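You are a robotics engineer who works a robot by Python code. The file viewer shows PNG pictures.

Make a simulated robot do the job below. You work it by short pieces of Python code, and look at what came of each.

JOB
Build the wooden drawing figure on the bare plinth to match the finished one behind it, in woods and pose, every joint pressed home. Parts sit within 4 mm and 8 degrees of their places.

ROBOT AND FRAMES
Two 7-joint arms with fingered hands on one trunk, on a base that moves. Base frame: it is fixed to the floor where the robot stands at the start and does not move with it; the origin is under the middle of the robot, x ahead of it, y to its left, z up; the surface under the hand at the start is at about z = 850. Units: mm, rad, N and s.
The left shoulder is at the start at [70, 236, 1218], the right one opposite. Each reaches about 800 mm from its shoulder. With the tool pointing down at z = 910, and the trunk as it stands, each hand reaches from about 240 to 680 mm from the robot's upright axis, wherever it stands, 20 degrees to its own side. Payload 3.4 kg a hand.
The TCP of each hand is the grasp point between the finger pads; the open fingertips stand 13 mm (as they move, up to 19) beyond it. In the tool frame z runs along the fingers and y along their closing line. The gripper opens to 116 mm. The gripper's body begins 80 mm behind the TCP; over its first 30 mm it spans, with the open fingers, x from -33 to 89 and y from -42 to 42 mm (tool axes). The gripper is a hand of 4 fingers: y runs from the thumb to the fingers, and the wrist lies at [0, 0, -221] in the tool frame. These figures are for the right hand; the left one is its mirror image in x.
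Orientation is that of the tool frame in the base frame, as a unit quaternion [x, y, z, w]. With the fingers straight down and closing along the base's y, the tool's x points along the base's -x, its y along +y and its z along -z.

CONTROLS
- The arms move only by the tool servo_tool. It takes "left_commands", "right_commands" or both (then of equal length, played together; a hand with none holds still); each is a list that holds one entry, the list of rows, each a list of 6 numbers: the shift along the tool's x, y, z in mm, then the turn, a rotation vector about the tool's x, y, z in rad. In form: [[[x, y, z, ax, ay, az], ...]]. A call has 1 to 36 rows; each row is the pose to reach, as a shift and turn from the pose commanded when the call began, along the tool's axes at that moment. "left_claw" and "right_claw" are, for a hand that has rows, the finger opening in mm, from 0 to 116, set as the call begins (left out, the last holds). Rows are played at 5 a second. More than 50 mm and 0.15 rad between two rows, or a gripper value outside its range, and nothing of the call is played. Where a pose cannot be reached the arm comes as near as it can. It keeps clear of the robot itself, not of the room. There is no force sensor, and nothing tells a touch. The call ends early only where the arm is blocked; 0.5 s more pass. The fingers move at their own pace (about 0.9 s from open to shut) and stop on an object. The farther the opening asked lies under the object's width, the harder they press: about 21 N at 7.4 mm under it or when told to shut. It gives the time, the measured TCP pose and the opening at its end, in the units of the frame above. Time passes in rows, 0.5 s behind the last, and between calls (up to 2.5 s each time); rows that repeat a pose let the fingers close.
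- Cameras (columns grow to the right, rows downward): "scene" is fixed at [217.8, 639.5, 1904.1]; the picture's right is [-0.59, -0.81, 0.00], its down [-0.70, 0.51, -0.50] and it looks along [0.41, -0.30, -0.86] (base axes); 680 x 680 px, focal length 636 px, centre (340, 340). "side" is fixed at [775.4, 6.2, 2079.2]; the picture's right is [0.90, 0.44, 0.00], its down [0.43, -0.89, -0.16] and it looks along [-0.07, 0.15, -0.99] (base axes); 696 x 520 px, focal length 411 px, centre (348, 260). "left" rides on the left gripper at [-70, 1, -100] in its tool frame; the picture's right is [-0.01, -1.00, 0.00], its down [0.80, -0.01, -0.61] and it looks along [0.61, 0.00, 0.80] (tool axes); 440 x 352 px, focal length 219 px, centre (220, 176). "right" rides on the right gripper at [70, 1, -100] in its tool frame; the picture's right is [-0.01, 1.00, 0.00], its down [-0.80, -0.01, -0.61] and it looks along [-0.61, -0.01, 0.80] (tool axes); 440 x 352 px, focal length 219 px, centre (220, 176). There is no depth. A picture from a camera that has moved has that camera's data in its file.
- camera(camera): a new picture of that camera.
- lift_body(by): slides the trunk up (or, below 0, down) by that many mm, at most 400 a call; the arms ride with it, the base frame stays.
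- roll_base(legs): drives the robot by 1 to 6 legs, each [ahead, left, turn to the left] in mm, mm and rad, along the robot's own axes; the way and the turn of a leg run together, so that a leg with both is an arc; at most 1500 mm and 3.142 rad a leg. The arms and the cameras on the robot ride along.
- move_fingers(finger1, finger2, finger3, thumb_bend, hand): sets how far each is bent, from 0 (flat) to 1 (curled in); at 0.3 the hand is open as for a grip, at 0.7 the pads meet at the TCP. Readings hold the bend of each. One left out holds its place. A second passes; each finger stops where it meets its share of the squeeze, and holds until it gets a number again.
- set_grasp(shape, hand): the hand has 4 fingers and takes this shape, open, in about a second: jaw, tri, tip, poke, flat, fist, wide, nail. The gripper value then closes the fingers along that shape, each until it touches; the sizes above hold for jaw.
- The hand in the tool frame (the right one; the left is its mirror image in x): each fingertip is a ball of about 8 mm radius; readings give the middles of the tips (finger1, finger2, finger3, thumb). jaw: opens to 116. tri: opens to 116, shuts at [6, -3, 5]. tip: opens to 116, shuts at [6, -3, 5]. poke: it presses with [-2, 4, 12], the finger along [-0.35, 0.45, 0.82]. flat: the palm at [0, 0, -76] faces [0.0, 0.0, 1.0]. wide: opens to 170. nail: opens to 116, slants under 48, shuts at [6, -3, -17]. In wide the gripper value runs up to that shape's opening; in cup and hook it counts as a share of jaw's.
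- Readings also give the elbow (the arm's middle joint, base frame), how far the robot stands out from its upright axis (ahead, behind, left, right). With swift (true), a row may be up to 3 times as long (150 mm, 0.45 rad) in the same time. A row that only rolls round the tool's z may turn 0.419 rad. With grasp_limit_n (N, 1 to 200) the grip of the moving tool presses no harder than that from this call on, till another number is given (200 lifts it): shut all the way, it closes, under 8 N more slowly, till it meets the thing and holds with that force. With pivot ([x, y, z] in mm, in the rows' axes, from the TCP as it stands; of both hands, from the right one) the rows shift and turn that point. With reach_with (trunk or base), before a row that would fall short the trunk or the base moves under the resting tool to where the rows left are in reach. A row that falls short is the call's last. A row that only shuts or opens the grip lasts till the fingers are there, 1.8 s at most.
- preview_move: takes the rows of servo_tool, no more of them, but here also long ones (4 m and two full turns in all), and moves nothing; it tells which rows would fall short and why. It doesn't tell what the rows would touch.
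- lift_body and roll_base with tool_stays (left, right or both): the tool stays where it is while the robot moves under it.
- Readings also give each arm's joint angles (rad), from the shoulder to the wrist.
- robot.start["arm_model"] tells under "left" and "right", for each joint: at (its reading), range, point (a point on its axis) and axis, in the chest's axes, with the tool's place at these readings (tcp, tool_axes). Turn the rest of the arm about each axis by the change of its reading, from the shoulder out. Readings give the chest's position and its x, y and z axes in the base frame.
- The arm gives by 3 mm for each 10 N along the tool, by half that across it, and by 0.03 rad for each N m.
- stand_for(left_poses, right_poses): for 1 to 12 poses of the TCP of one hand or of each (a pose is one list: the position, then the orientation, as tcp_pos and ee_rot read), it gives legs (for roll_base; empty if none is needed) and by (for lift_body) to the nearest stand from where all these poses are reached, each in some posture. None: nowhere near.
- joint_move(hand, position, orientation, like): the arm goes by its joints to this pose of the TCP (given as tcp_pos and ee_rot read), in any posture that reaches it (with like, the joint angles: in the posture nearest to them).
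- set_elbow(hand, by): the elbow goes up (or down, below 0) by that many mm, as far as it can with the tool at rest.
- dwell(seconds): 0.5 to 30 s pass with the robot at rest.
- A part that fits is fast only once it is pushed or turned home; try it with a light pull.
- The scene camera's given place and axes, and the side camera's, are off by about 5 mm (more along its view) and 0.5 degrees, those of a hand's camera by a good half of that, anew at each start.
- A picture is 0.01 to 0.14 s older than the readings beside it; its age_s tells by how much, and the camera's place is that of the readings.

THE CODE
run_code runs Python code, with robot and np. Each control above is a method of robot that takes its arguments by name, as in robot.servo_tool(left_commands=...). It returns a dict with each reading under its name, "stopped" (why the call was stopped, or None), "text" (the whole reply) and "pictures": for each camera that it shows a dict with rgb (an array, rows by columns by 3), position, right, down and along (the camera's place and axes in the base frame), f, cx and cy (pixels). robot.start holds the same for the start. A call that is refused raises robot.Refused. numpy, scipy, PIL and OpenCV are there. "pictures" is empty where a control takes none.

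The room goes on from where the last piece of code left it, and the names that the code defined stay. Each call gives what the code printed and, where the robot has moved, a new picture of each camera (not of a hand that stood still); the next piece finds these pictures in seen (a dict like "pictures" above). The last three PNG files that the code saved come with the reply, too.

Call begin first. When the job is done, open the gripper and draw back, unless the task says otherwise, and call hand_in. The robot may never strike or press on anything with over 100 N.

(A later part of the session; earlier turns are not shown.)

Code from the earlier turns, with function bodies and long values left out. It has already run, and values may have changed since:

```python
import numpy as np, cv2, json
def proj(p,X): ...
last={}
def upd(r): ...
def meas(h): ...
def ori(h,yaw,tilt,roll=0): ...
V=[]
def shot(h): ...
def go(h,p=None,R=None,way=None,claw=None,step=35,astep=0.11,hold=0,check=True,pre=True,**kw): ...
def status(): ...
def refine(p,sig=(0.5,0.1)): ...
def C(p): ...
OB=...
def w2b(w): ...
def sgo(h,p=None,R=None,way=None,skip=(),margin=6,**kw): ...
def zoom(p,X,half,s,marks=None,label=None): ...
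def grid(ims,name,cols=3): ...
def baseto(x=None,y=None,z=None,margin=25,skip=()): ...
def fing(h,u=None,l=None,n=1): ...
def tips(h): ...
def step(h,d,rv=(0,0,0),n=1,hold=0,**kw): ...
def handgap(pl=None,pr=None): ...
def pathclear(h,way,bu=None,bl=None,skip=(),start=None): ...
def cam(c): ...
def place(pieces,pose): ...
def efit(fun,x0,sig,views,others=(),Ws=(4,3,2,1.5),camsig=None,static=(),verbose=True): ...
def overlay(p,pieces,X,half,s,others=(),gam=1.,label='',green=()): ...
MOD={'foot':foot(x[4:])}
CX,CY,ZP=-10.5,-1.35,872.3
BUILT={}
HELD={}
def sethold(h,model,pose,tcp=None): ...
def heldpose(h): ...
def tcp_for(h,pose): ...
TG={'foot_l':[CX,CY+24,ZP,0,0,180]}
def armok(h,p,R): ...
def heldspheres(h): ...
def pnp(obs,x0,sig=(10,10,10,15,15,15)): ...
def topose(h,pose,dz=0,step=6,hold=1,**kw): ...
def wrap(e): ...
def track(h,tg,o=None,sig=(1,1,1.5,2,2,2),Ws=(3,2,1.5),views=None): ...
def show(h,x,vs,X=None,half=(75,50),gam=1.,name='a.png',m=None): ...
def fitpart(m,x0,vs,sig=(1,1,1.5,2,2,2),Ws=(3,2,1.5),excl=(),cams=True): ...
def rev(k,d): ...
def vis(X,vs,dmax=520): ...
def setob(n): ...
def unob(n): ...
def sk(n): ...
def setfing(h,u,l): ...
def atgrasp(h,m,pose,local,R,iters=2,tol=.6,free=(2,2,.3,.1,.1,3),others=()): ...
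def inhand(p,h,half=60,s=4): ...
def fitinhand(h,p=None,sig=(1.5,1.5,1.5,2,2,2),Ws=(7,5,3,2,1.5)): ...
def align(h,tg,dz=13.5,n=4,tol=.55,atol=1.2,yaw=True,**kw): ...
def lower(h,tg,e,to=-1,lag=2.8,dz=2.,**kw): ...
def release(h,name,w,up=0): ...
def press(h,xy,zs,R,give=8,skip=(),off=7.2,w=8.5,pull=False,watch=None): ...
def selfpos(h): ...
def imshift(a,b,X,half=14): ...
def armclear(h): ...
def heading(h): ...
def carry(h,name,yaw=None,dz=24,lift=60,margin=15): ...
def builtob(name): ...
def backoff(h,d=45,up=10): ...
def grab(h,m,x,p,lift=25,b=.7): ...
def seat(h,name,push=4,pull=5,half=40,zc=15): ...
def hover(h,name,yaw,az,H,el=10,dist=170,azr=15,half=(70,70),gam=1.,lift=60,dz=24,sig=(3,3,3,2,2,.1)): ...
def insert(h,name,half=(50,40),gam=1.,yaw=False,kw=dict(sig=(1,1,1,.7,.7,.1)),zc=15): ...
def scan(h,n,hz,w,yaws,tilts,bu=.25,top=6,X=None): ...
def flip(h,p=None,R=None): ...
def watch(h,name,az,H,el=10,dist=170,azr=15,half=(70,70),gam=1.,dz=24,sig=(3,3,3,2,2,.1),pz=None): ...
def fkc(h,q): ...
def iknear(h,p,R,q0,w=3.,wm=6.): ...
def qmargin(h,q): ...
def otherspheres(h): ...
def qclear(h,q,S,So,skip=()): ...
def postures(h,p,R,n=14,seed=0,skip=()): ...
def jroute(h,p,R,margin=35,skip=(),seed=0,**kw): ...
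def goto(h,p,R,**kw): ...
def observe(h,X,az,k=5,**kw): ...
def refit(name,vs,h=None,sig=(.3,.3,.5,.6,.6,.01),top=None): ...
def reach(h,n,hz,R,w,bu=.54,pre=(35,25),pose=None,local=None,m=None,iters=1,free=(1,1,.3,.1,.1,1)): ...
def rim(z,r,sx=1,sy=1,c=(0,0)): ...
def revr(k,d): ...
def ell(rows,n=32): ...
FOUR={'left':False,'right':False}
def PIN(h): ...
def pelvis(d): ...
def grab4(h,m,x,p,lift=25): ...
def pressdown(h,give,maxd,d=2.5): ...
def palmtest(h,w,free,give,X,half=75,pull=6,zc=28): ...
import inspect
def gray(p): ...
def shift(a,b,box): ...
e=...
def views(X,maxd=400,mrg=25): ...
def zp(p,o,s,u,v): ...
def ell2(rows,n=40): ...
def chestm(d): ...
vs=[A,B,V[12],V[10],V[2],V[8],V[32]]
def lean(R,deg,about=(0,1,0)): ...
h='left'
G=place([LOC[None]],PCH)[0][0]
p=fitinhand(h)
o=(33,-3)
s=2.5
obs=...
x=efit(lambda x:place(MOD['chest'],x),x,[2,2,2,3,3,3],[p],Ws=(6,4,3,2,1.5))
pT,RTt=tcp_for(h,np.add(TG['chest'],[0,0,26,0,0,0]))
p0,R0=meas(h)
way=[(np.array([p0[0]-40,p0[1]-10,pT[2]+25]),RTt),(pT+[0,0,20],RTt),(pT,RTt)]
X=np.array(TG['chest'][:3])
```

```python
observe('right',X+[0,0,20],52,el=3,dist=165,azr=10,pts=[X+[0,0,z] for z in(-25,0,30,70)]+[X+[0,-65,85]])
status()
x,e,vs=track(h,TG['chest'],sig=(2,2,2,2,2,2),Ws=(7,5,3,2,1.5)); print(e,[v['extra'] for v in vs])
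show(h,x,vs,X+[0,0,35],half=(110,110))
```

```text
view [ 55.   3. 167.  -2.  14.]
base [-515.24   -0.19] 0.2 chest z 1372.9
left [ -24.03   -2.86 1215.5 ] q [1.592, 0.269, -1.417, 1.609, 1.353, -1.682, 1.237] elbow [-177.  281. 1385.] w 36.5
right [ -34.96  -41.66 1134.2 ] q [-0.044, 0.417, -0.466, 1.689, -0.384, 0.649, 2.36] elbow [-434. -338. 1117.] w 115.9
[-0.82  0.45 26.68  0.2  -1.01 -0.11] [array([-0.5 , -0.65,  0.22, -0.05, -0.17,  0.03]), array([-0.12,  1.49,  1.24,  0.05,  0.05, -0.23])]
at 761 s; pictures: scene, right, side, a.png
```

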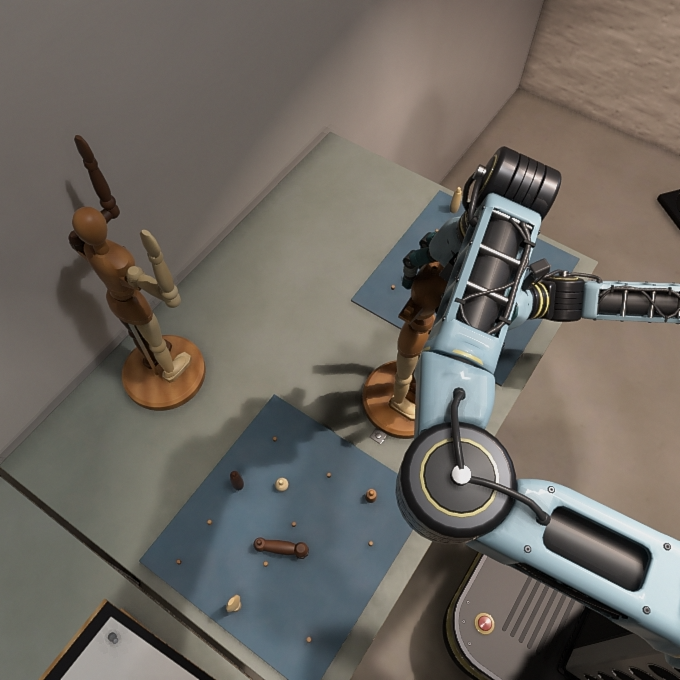

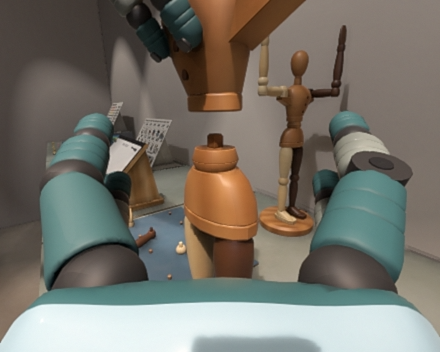

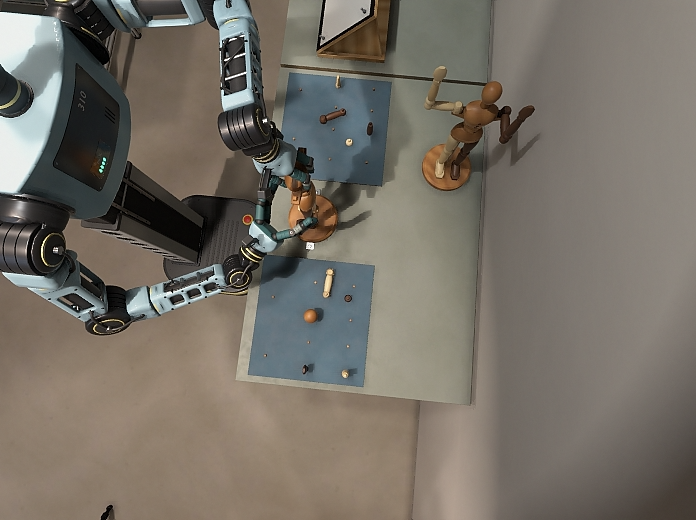

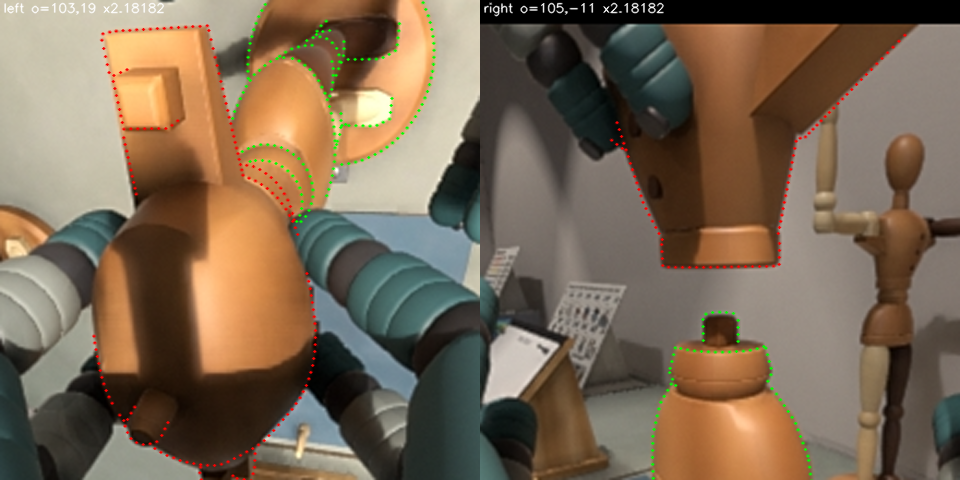

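```python
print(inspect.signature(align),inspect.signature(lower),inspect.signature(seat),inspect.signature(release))
x,e,vs=insert(h,'chest',half=(90,55),yaw=True,kw=dict(sig=(1,1,1,.7,.7,.7)),zc=15)
print(e, tips(h).ravel())
```

```text
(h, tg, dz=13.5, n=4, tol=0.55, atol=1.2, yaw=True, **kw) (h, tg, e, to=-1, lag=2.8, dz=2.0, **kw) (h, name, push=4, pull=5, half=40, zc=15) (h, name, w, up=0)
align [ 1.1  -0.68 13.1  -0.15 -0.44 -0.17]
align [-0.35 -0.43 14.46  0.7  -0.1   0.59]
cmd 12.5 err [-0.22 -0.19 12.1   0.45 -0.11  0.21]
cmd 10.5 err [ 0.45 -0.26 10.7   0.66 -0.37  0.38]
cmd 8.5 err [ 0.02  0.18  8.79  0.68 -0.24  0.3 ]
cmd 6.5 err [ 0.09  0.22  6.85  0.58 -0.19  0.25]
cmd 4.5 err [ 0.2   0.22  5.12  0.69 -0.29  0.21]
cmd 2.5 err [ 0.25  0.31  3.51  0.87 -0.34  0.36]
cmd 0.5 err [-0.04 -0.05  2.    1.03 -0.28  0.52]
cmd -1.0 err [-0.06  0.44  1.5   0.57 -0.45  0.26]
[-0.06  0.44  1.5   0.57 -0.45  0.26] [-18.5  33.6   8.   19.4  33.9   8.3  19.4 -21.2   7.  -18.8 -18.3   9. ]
at 768 s; pictures: scene, left, side, b.png
```

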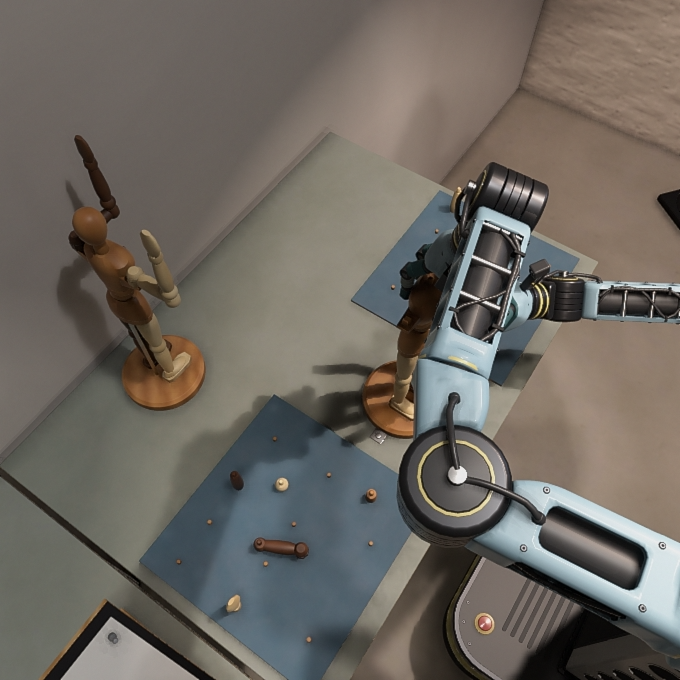

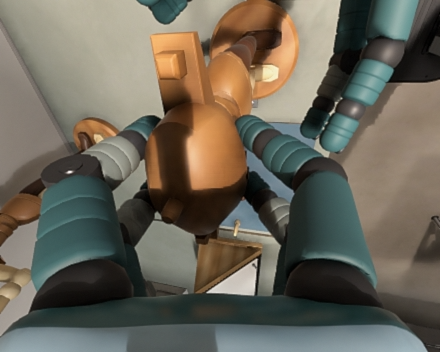

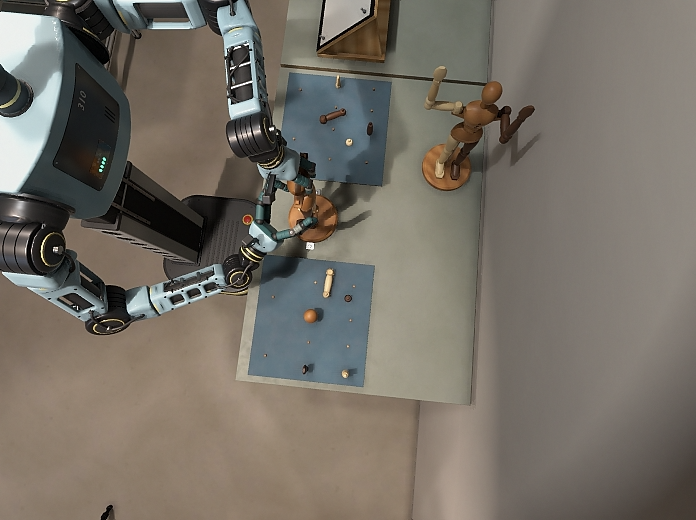

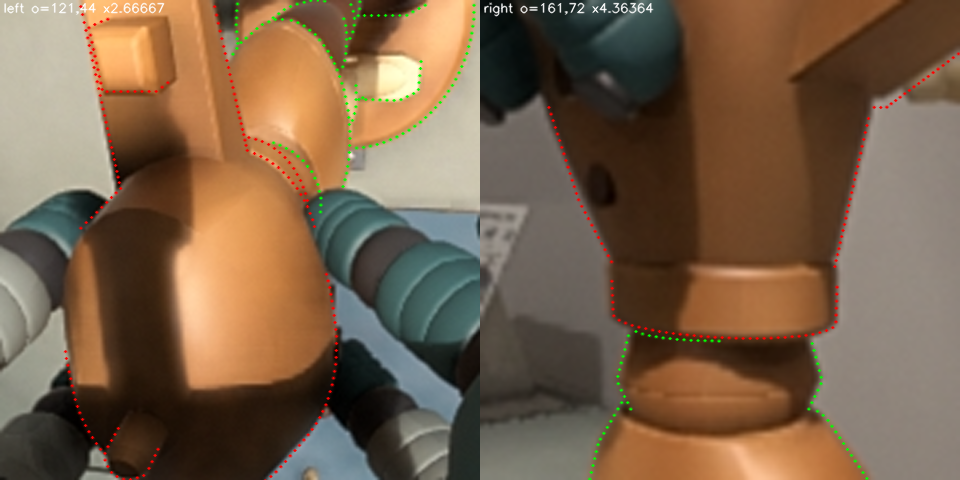

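```python
a=cam('right'); BC=(186,122,248,152); BP=(186,160,244,190); z0=meas(h)[0][2]
for i in range(3):
    step(h,(0,0,-2),hold=1); b=cam('right'); print(2*(i+1),round(meas(h)[0][2]-z0,1),shift(a,b,BC),shift(a,b,BP),tips(h)[:,1:].ravel())
step(h,(0,0,5),hold=1); b=cam('right'); print(round(meas(h)[0][2]-z0,1),shift(a,b,BC),shift(a,b,BP))
x,e,vs=track(h,TG['chest'],sig=(1,1,1,.7,.7,.7)); print(e)
show(h,x,vs,X+[0,0,15],half=(90,55))
```

```text
2 -0.4 (-0.04, -0.07, 0.999) (-0.04, -0.05, 0.999) [ 33.6   8.   33.9   8.3 -21.2   7.  -17.1   7.8]
4 -2.4 (0.79, 0.24, 0.994) (0.67, 0.15, 0.996) [ 33.6   8.   34.9   7.2 -20.8   6.5 -17.1   6.8]
6 -3.3 (1.02, 0.31, 0.988) (0.74, 0.17, 0.994) [ 33.6   8.   34.9   7.2 -20.9   7.1 -16.7   6.4]
-3.0 (-0.28, -0.03, 0.991) (-0.44, -0.13, 0.995)
[-0.03  0.89  0.76  0.98 -0.39  0.74]
at 770 s; pictures: scene, side, a.png
```

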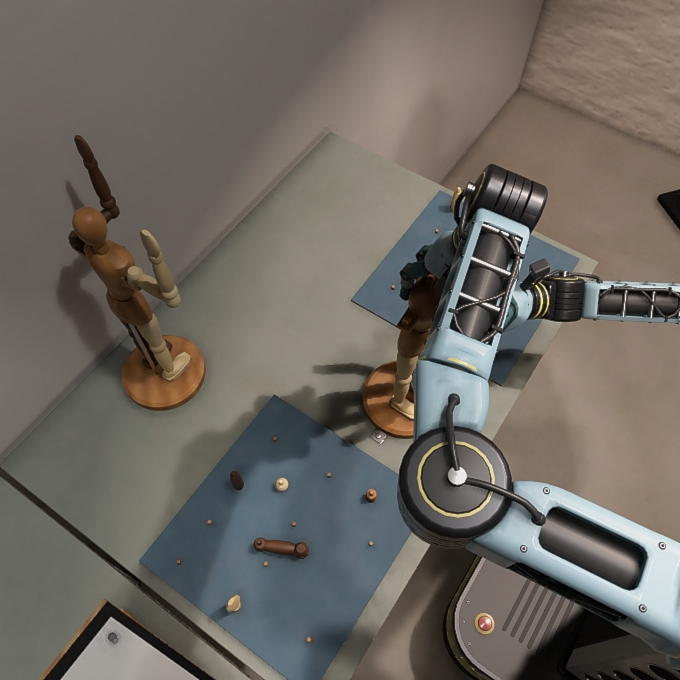

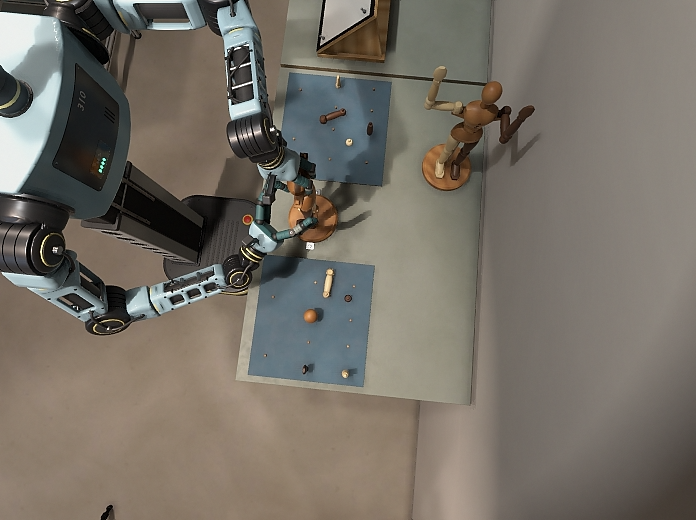

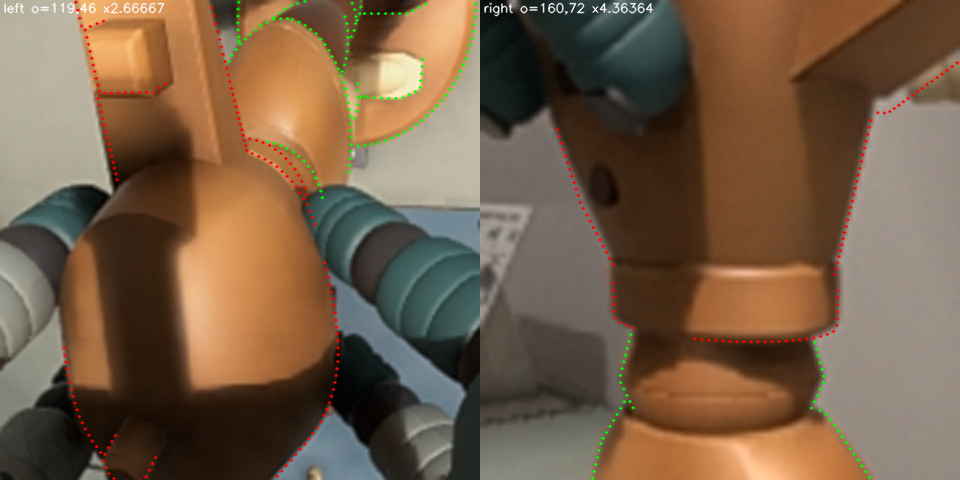

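```python
OB.pop('tmp',None)
backoff('right',35,0)
fing(h,w2b(80),w2b(80)); fing(h,.32,.32)
HELD.pop(h); BUILT['chest']=('chest',np.array([CX-.1,CY,1135.3,0,0,180.]))
RV=ori('left',-90,0); go(h,np.array([CX-2,CY,1180.]),RV,step=8,astep=.04,hold=1)
print(armclear(h),handgap())
a=cam('right'); u,v=proj(C(a),X+[0,0,8]).round().astype(int); BC=(u-26,v-16,u+26,v+10); BP=(u-26,v+16,u+26,v+44)
step(h,(0,0,-24),n=4,hold=1); print('gap',handgap())
c=pressdown(h,12,28); b=cam('right'); print(meas(h)[0],shift(a,b,BC),shift(a,b,BP))
step(h,(0,0,c+24),n=6,hold=1); d=cam('right'); print(shift(a,d,BC),shift(a,d,BP))
for q in(b,d): q.update({k:a[k] for k in('position','right','down','along')})
grid([zoom(q,X+[0,0,28],90,2.5) for q in(a,b,d)],'c.png')
```

```text
[(3.6, 'B_chest'), (35.7, 'B_brk'), (52.3, 'B_waist')] 28.898788703937434
gap 23.093047250655516
press (cmd,give) [(2.5, 1.4), (5.0, 0.5), (7.5, 0.0), (10.0, 0.9), (12.5, 3.8), (15.0, 5.8), (17.5, 8.7), (20.0, 11.0), (22.5, 13.3)]
[ -13.33   -2.7  1147.7 ] (2.01, 0.9, 0.929) (2.31, 0.68, 0.948)
(0.04, 0.53, 0.968) (0.02, 0.35, 0.992)
at 784 s; pictures: scene, right, left, side, c.png
```

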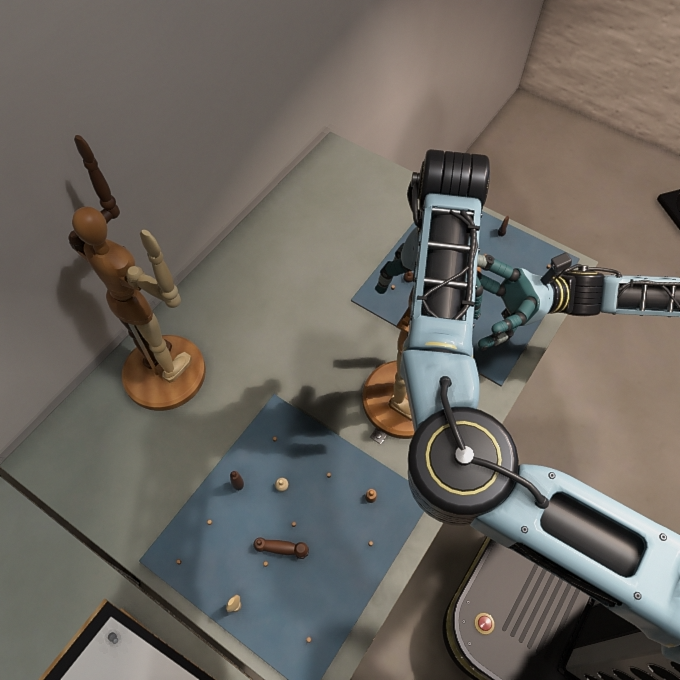

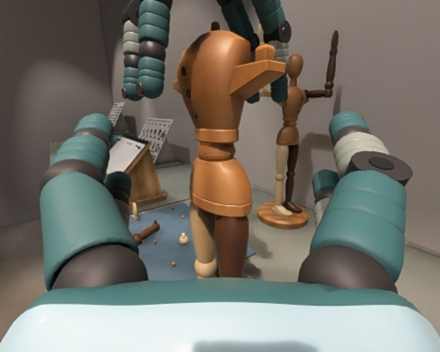

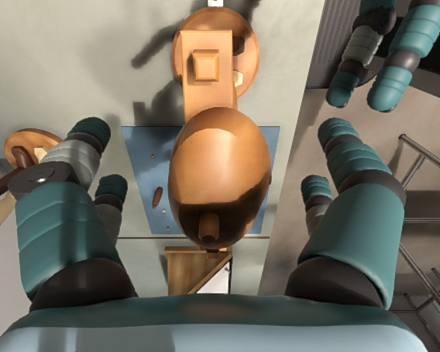

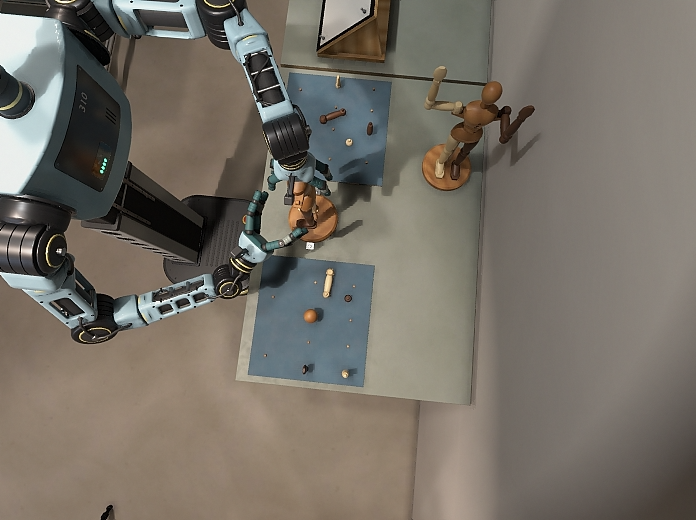

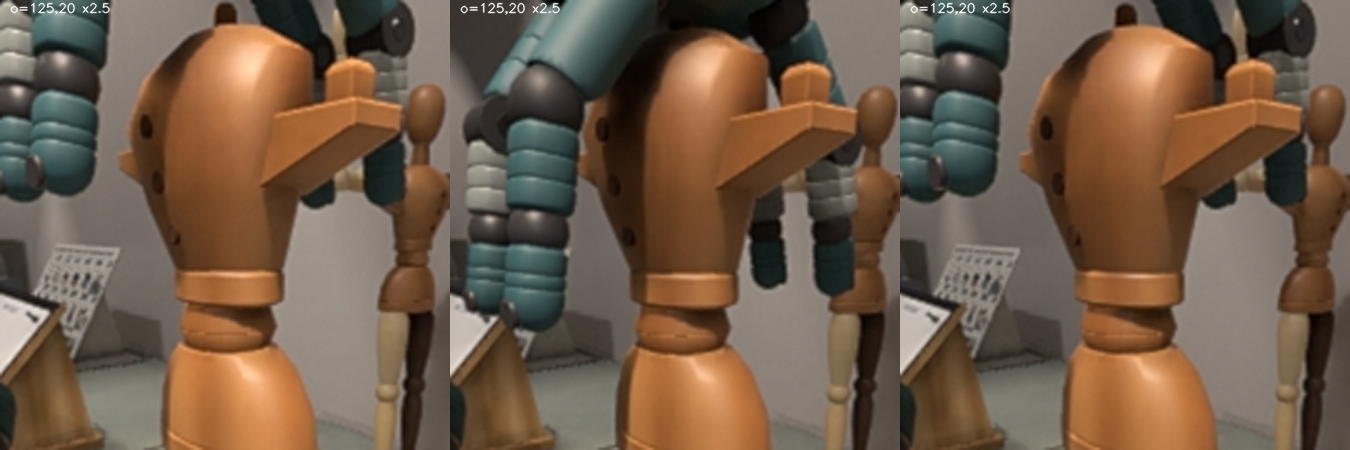

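```python
def claw(h,w,lim=None,n=1):
    kw={} if lim is None else dict(grasp_limit_n=lim)
    return upd(robot.servo_tool(**{h+'_commands':[[[0]*6]*n],h+'_claw':w},**kw))
go(h,np.array([CX-5,CY,1196.]),RV,step=8,hold=1)
a=cam('right'); claw(h,62); claw(h,0,8,n=2); b=cam('right'); print('grip',last['left_width'],tips(h).ravel(),shift(a,b,BC),shift(a,b,BP))
a=b; z0=meas(h)[0][2]
for i in range(3):
    step(h,(0,0,1.2),hold=1); b=cam('right'); print(i+1,round(meas(h)[0][2]-z0,1),shift(a,b,BC),shift(a,b,BP),tips(h)[:,2])
step(h,(0,0,-3.6),hold=1)
b.update({k:a[k] for k in('position','right','down','along')})
grid([zoom(q,X+[0,0,28],90,2.5) for q in(a,b)],'c.png')
```

```text
grip 39.7 [-19.5  27.5   5.3  19.   28.5   4.3  19.  -26.5   5.1 -20.1 -27.2   3.8] (-0.02, -0.15, 0.865) (-0.19, -0.09, 0.997)
1 0.2 (-0.3, -0.16, 0.992) (-0.23, -0.13, 0.996) [5.3 4.3 5.1 3.8]
2 0.3 (-0.43, -0.17, 0.985) (-0.34, -0.18, 0.994) [5.3 4.3 5.1 3.8]
3 3.9 (0.29, -5.05, 0.983) (0.83, 0.02, 0.978) [4.1 4.3 5.1 3.8]
at 790 s; pictures: scene, left, side, c.png
```

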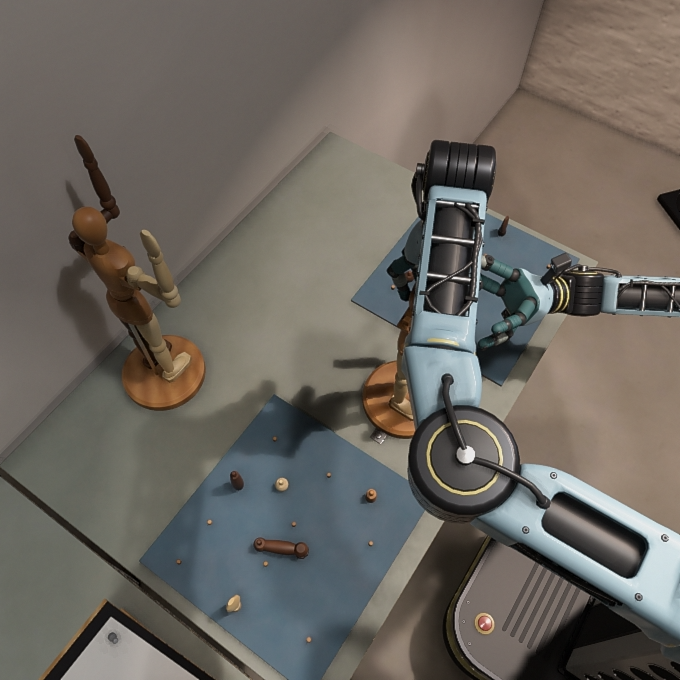

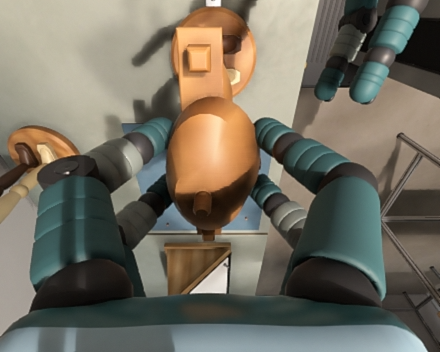

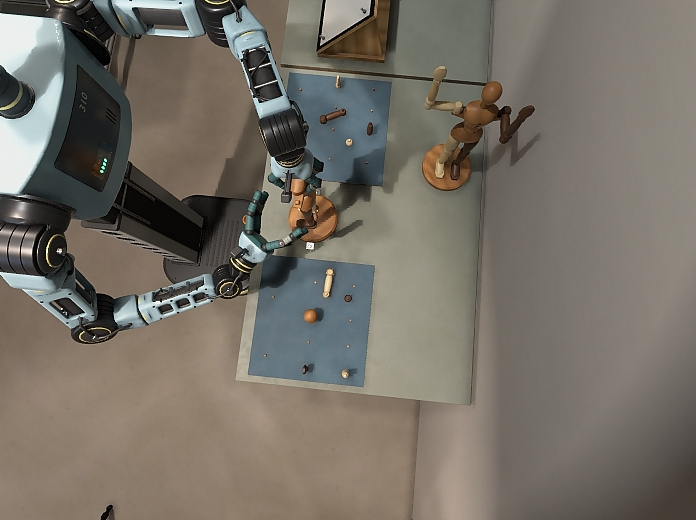

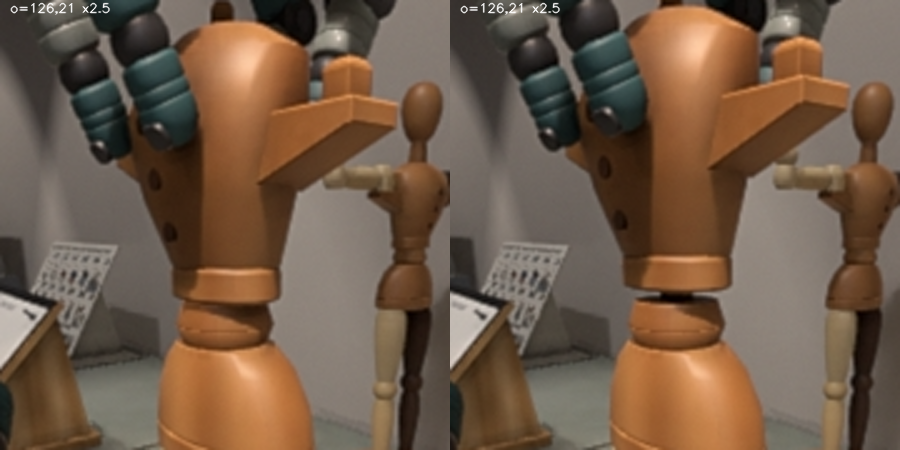

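```python
def rel2(a,b): 
    s,t=shift(a,b,BC),shift(a,b,BP); return round(s[1]-t[1],2)
b=cam('right'); print('now',rel2(a,b),round(meas(h)[0][2]-z0,1))
cz=0
for push in(1.5,2.5,3.5,5):
    step(h,(0,0,-push-cz),hold=2); cz=-push; b=cam('right'); s1=(round(meas(h)[0][2]-z0,1),rel2(a,b))
    step(h,(0,0,1.5-cz),hold=1); cz=1.5; b=cam('right'); s2=(round(meas(h)[0][2]-z0,1),rel2(a,b)); print(push,'pushed',s1,'pulled',s2)
    if s2[1]>-.5: break
step(h,(0,0,-cz),hold=1)
```

```text
now -1.0 0.1
1.5 pushed (np.float64(-1.1), 0.43) pulled (np.float64(2.2), -2.02)
2.5 pushed (np.float64(-1.5), 0.52) pulled (np.float64(1.8), -2.82)
3.5 pushed (np.float64(-0.3), 0.61) pulled (np.float64(1.2), -1.95)
5 pushed (np.float64(-2.6), 0.66) pulled (np.float64(1.8), -2.4)
at 797 s; pictures: scene, side
```

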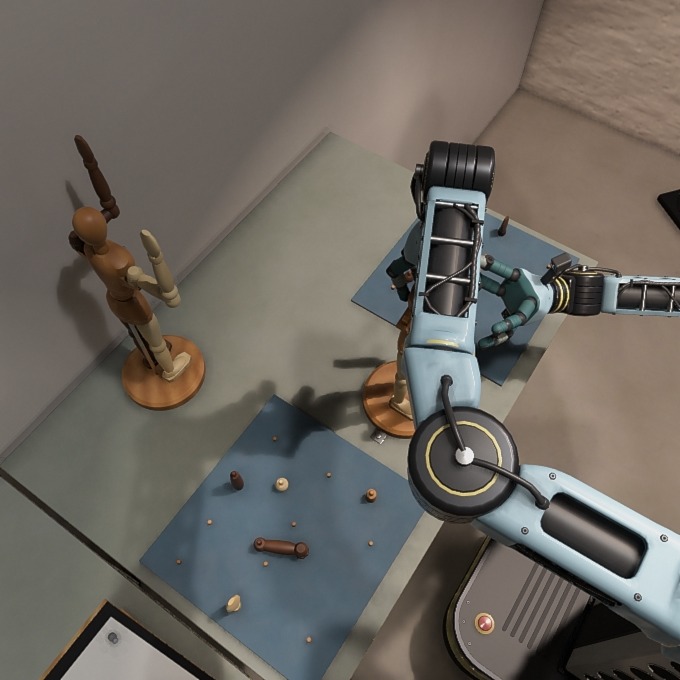

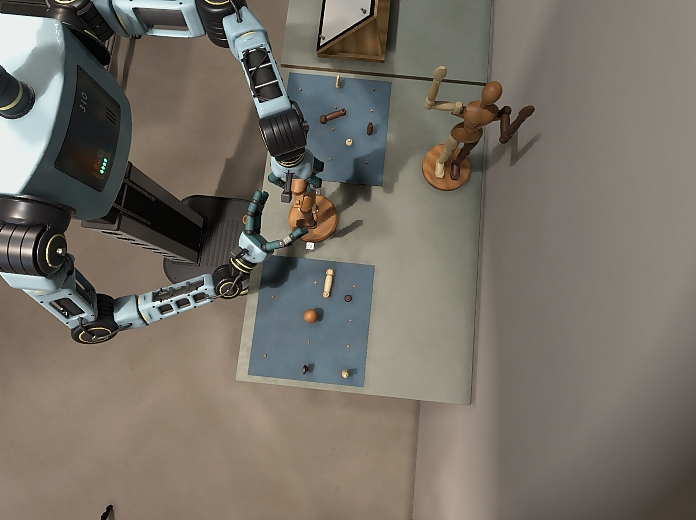

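```python
cz=0
for push in(6.5,8,10):
    step(h,(0,0,-push-cz),n=2,hold=2); cz=-push; b=cam('right'); s1=(round(meas(h)[0][2]-z0,1),rel2(a,b),tips(h)[:,2])
    zb=meas(h)[0][2]-z0
    step(h,(0,0,1.5-cz),n=2,hold=1); cz=1.5; b=cam('right'); s2=(round(meas(h)[0][2]-z0,1),rel2(a,b)); print(push,'pushed',s1,'pulled',s2)
    if s2[1]>-.5: break
step(h,(0,0,-cz),hold=1)
```

```text
6.5 pushed (np.float64(-1.6), 0.64, array([4.1, 4.3, 4.2, 4.1])) pulled (np.float64(0.5), -2.27)
8 pushed (np.float64(-2.7), 0.6, array([4.1, 4.6, 4.2, 3.7])) pulled (np.float64(1.8), -3.99)
10 pushed (np.float64(-5.0), 0.71, array([4.3, 4.1, 4.1, 3.7])) pulled (np.float64(1.3), -6.09)
at 804 s; pictures: scene, side
```

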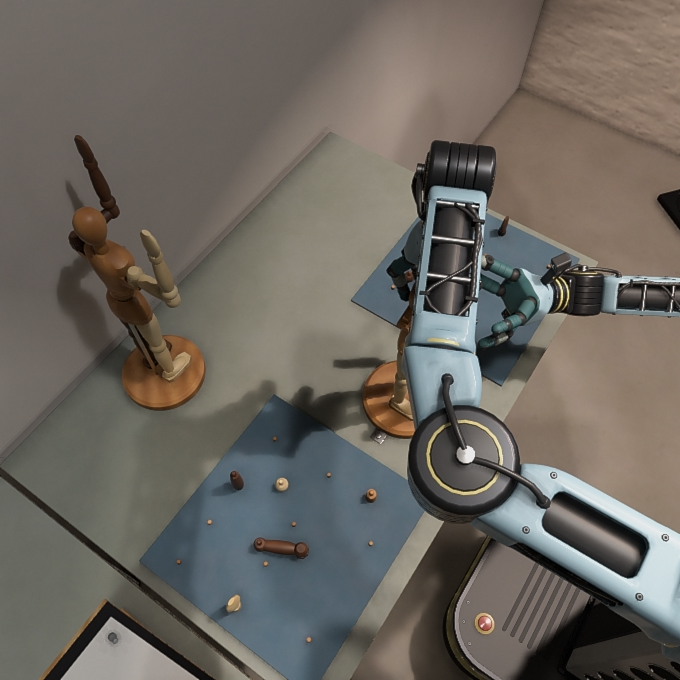

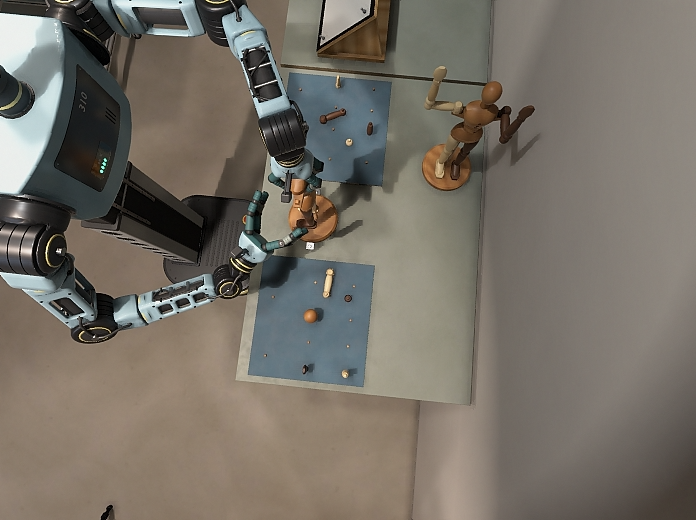

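```python
step(h,(0,0,-4),hold=1)
for give in(7,9.5,13):
    claw(h,70,n=2); claw(h,112,n=2)
    go(h,np.array([CX-2,CY,1152.]),RV,step=12,hold=1,pre=False)
    c=pressdown(h,give,28,d=1.5)
    go(h,np.array([CX-5,CY,1196.]),RV,step=12,hold=1,pre=False)
    claw(h,62); claw(h,0,8,n=2); a=cam('right'); z0=meas(h)[0][2]
    step(h,(0,0,1.8),hold=2); b=cam('right'); r=rel2(a,b); print(give,'pull',round(meas(h)[0][2]-z0,1),r)
    step(h,(0,0,-1.8),hold=1)
    if r>-.5: break
claw(h,70,n=2); claw(h,112,200,n=2)
grid([zoom(q,X+[0,0,28],90,2.5) for q in(a,b)],'c.png')
```

```text
press (cmd,give) [(1.5, 1.3), (3.0, -0.3), (4.5, -0.5), (6.0, 1.2), (7.5, 2.3), (9.0, 3.2), (10.5, 4.4), (12.0, 5.7), (13.5, 7.0)]
7 pull 0.4 -0.21
at 821 s; pictures: scene, left, side, c.png
```

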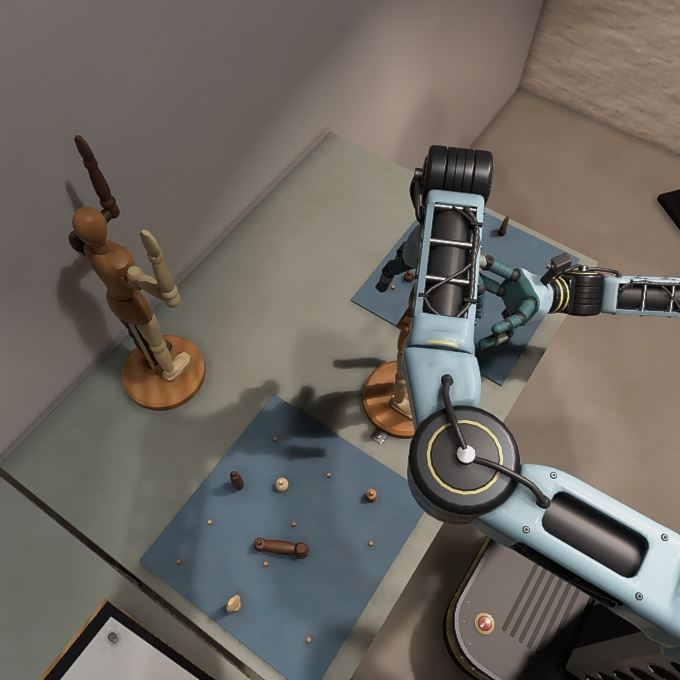

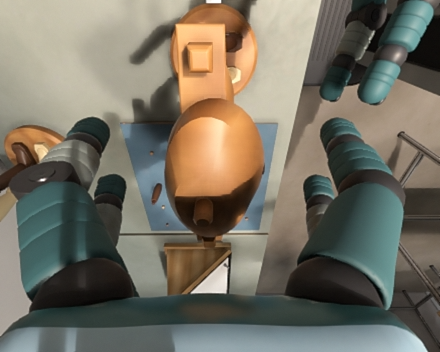

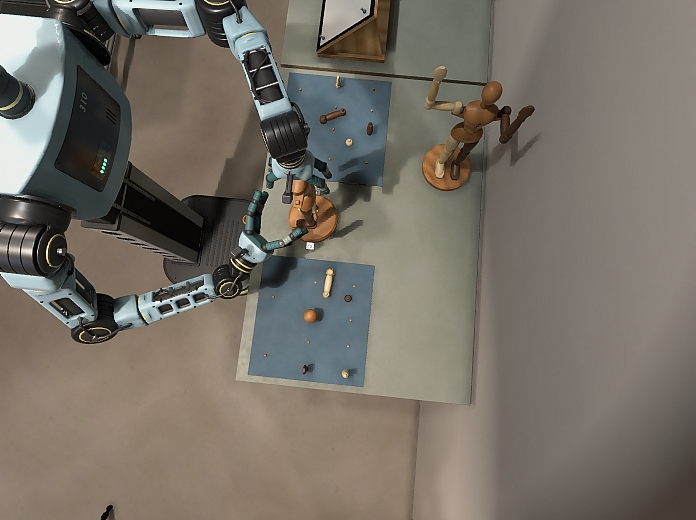

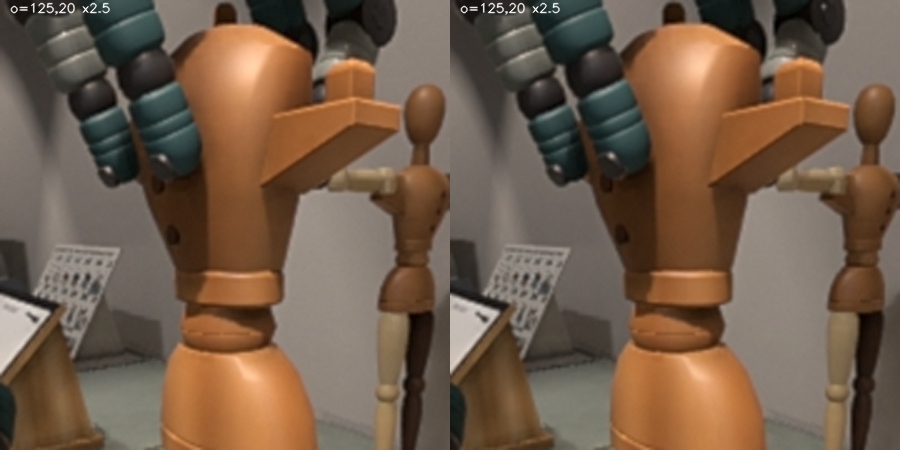

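```python
FOUR['left']=False
step(h,(0,0,75),n=4); step(h,(0,150,0),n=5)
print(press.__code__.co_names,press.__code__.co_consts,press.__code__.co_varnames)
print(OB['uarm_d'],OB['uarm_d_top'])
baseto(-535,0,1290) if False else None
Xu=np.array([12,334,868.]); up_=[Xu+d for d in([-40,-20,15],[40,20,15],[-40,-20,-12],[40,20,-12])]
observe('left',Xu,-60,el=40,dist=150,azr=15,pts=up_)
p=shot('left'); print(refine(p),p['extra'],C(p)['position']); iA=len(V)-1
status()
grid([zoom(p,Xu,80,6)],'a.png')
```

```text
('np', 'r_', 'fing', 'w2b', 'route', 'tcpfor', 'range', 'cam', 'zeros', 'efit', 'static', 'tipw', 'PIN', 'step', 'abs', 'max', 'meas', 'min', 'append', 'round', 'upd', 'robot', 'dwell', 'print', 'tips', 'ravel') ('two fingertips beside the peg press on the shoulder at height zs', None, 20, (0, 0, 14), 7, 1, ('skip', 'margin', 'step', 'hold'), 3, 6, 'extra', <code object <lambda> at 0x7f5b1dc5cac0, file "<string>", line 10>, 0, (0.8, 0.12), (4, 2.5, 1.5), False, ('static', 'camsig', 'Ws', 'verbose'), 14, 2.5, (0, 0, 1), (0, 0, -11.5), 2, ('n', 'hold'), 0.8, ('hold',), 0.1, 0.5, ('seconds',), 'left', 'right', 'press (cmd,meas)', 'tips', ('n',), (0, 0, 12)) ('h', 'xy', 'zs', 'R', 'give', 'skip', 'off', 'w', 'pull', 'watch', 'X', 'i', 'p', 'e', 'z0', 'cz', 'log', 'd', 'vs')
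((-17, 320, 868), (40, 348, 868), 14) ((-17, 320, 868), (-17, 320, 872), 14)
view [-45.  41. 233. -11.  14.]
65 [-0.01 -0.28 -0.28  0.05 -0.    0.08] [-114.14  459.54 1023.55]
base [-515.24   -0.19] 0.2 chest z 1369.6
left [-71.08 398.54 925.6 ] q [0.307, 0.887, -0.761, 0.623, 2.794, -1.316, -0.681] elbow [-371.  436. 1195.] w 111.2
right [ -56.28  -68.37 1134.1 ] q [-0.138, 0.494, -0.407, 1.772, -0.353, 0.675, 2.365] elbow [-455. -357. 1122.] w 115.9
at 828 s; pictures: scene, left, side, a.png
```

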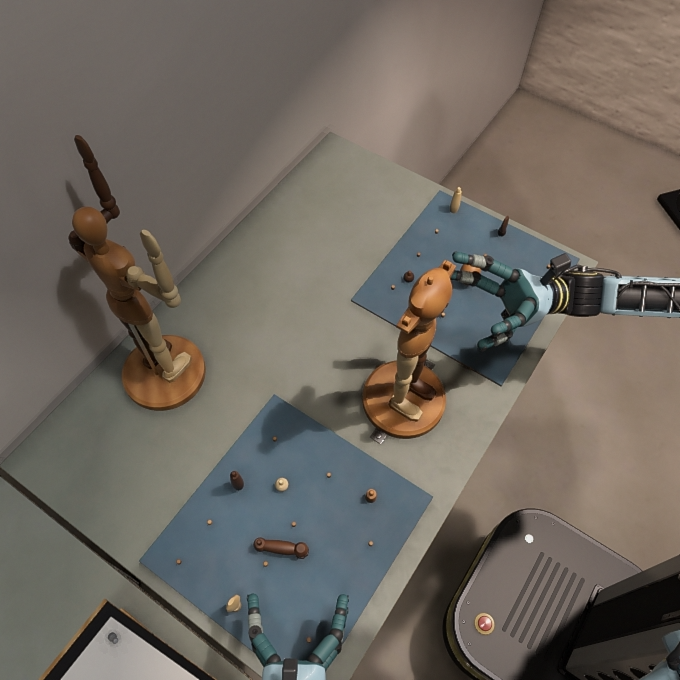

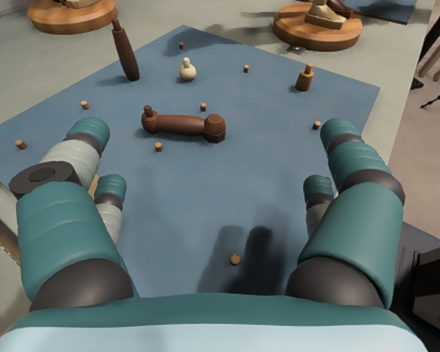

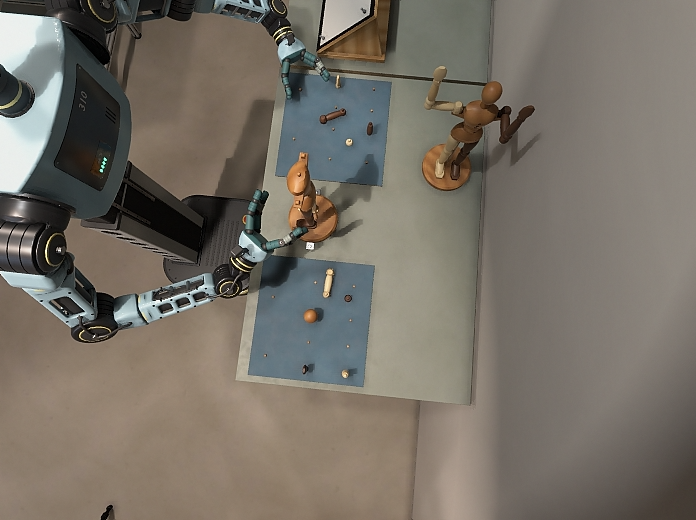

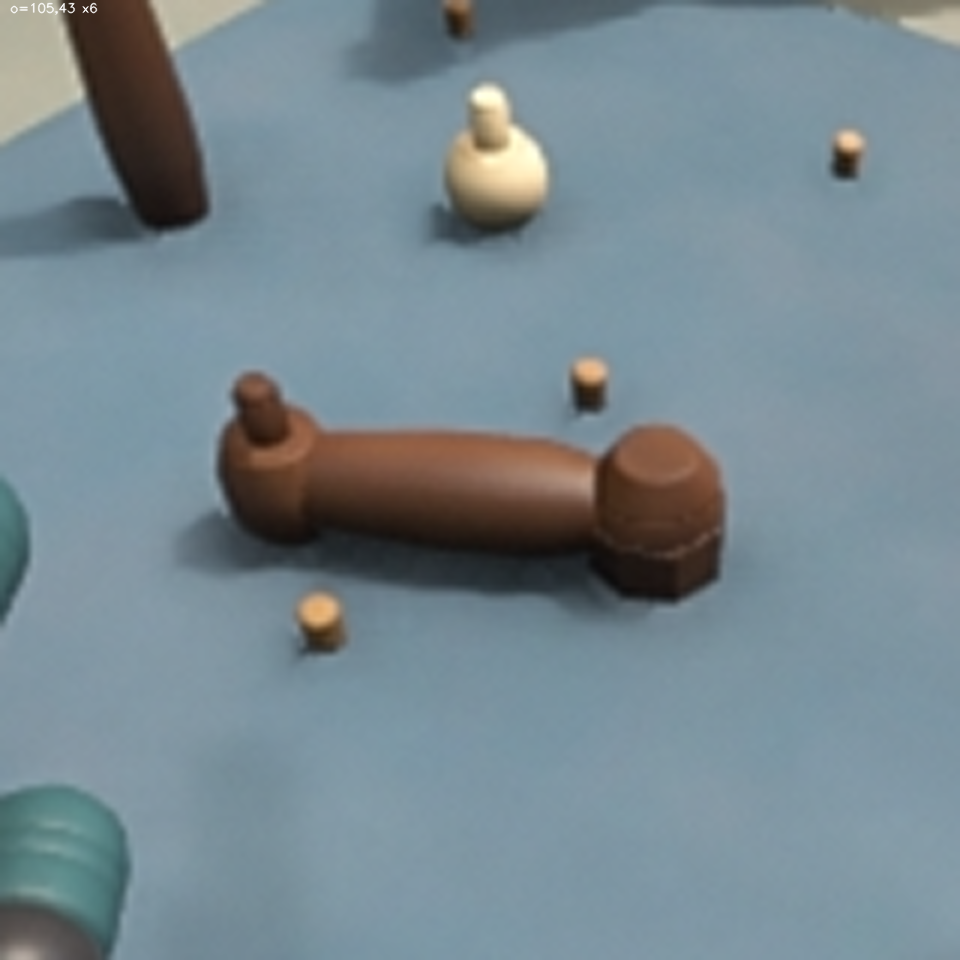

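```python
observe('left',Xu,15,el=35,dist=150,azr=15,pts=up_)
p=shot('left'); print(refine(p),p['extra'],C(p)['position']); iB=len(V)-1
grid([zoom(p,Xu,80,6)],'a.png')
ims=[]
for i in(20,21,24,25,26,27,28):
    q=C(V[i]); 
    for Xs in([295,205,1205],[434,170,1205]):
        d=np.linalg.norm(q['position']-Xs); u,v=proj(q,np.array(Xs,float))
        if 10<u<430 and 10<v<342:
            hf=int(219*60/d); ims.append(cv2.resize(zoom(V[i],np.array(Xs,float),hf,4,label='%d'%i),(380,380),interpolation=cv2.INTER_CUBIC))
grid(ims[:12],'b.png',4)
```

```text
view [  9.  43. 183.   2.   9.]
45 [ 0.1   0.89  0.54  0.   -0.03  0.02] [-117.35  307.83  994.23]
at 832 s; pictures: scene, left, side, a.png, b.png
```

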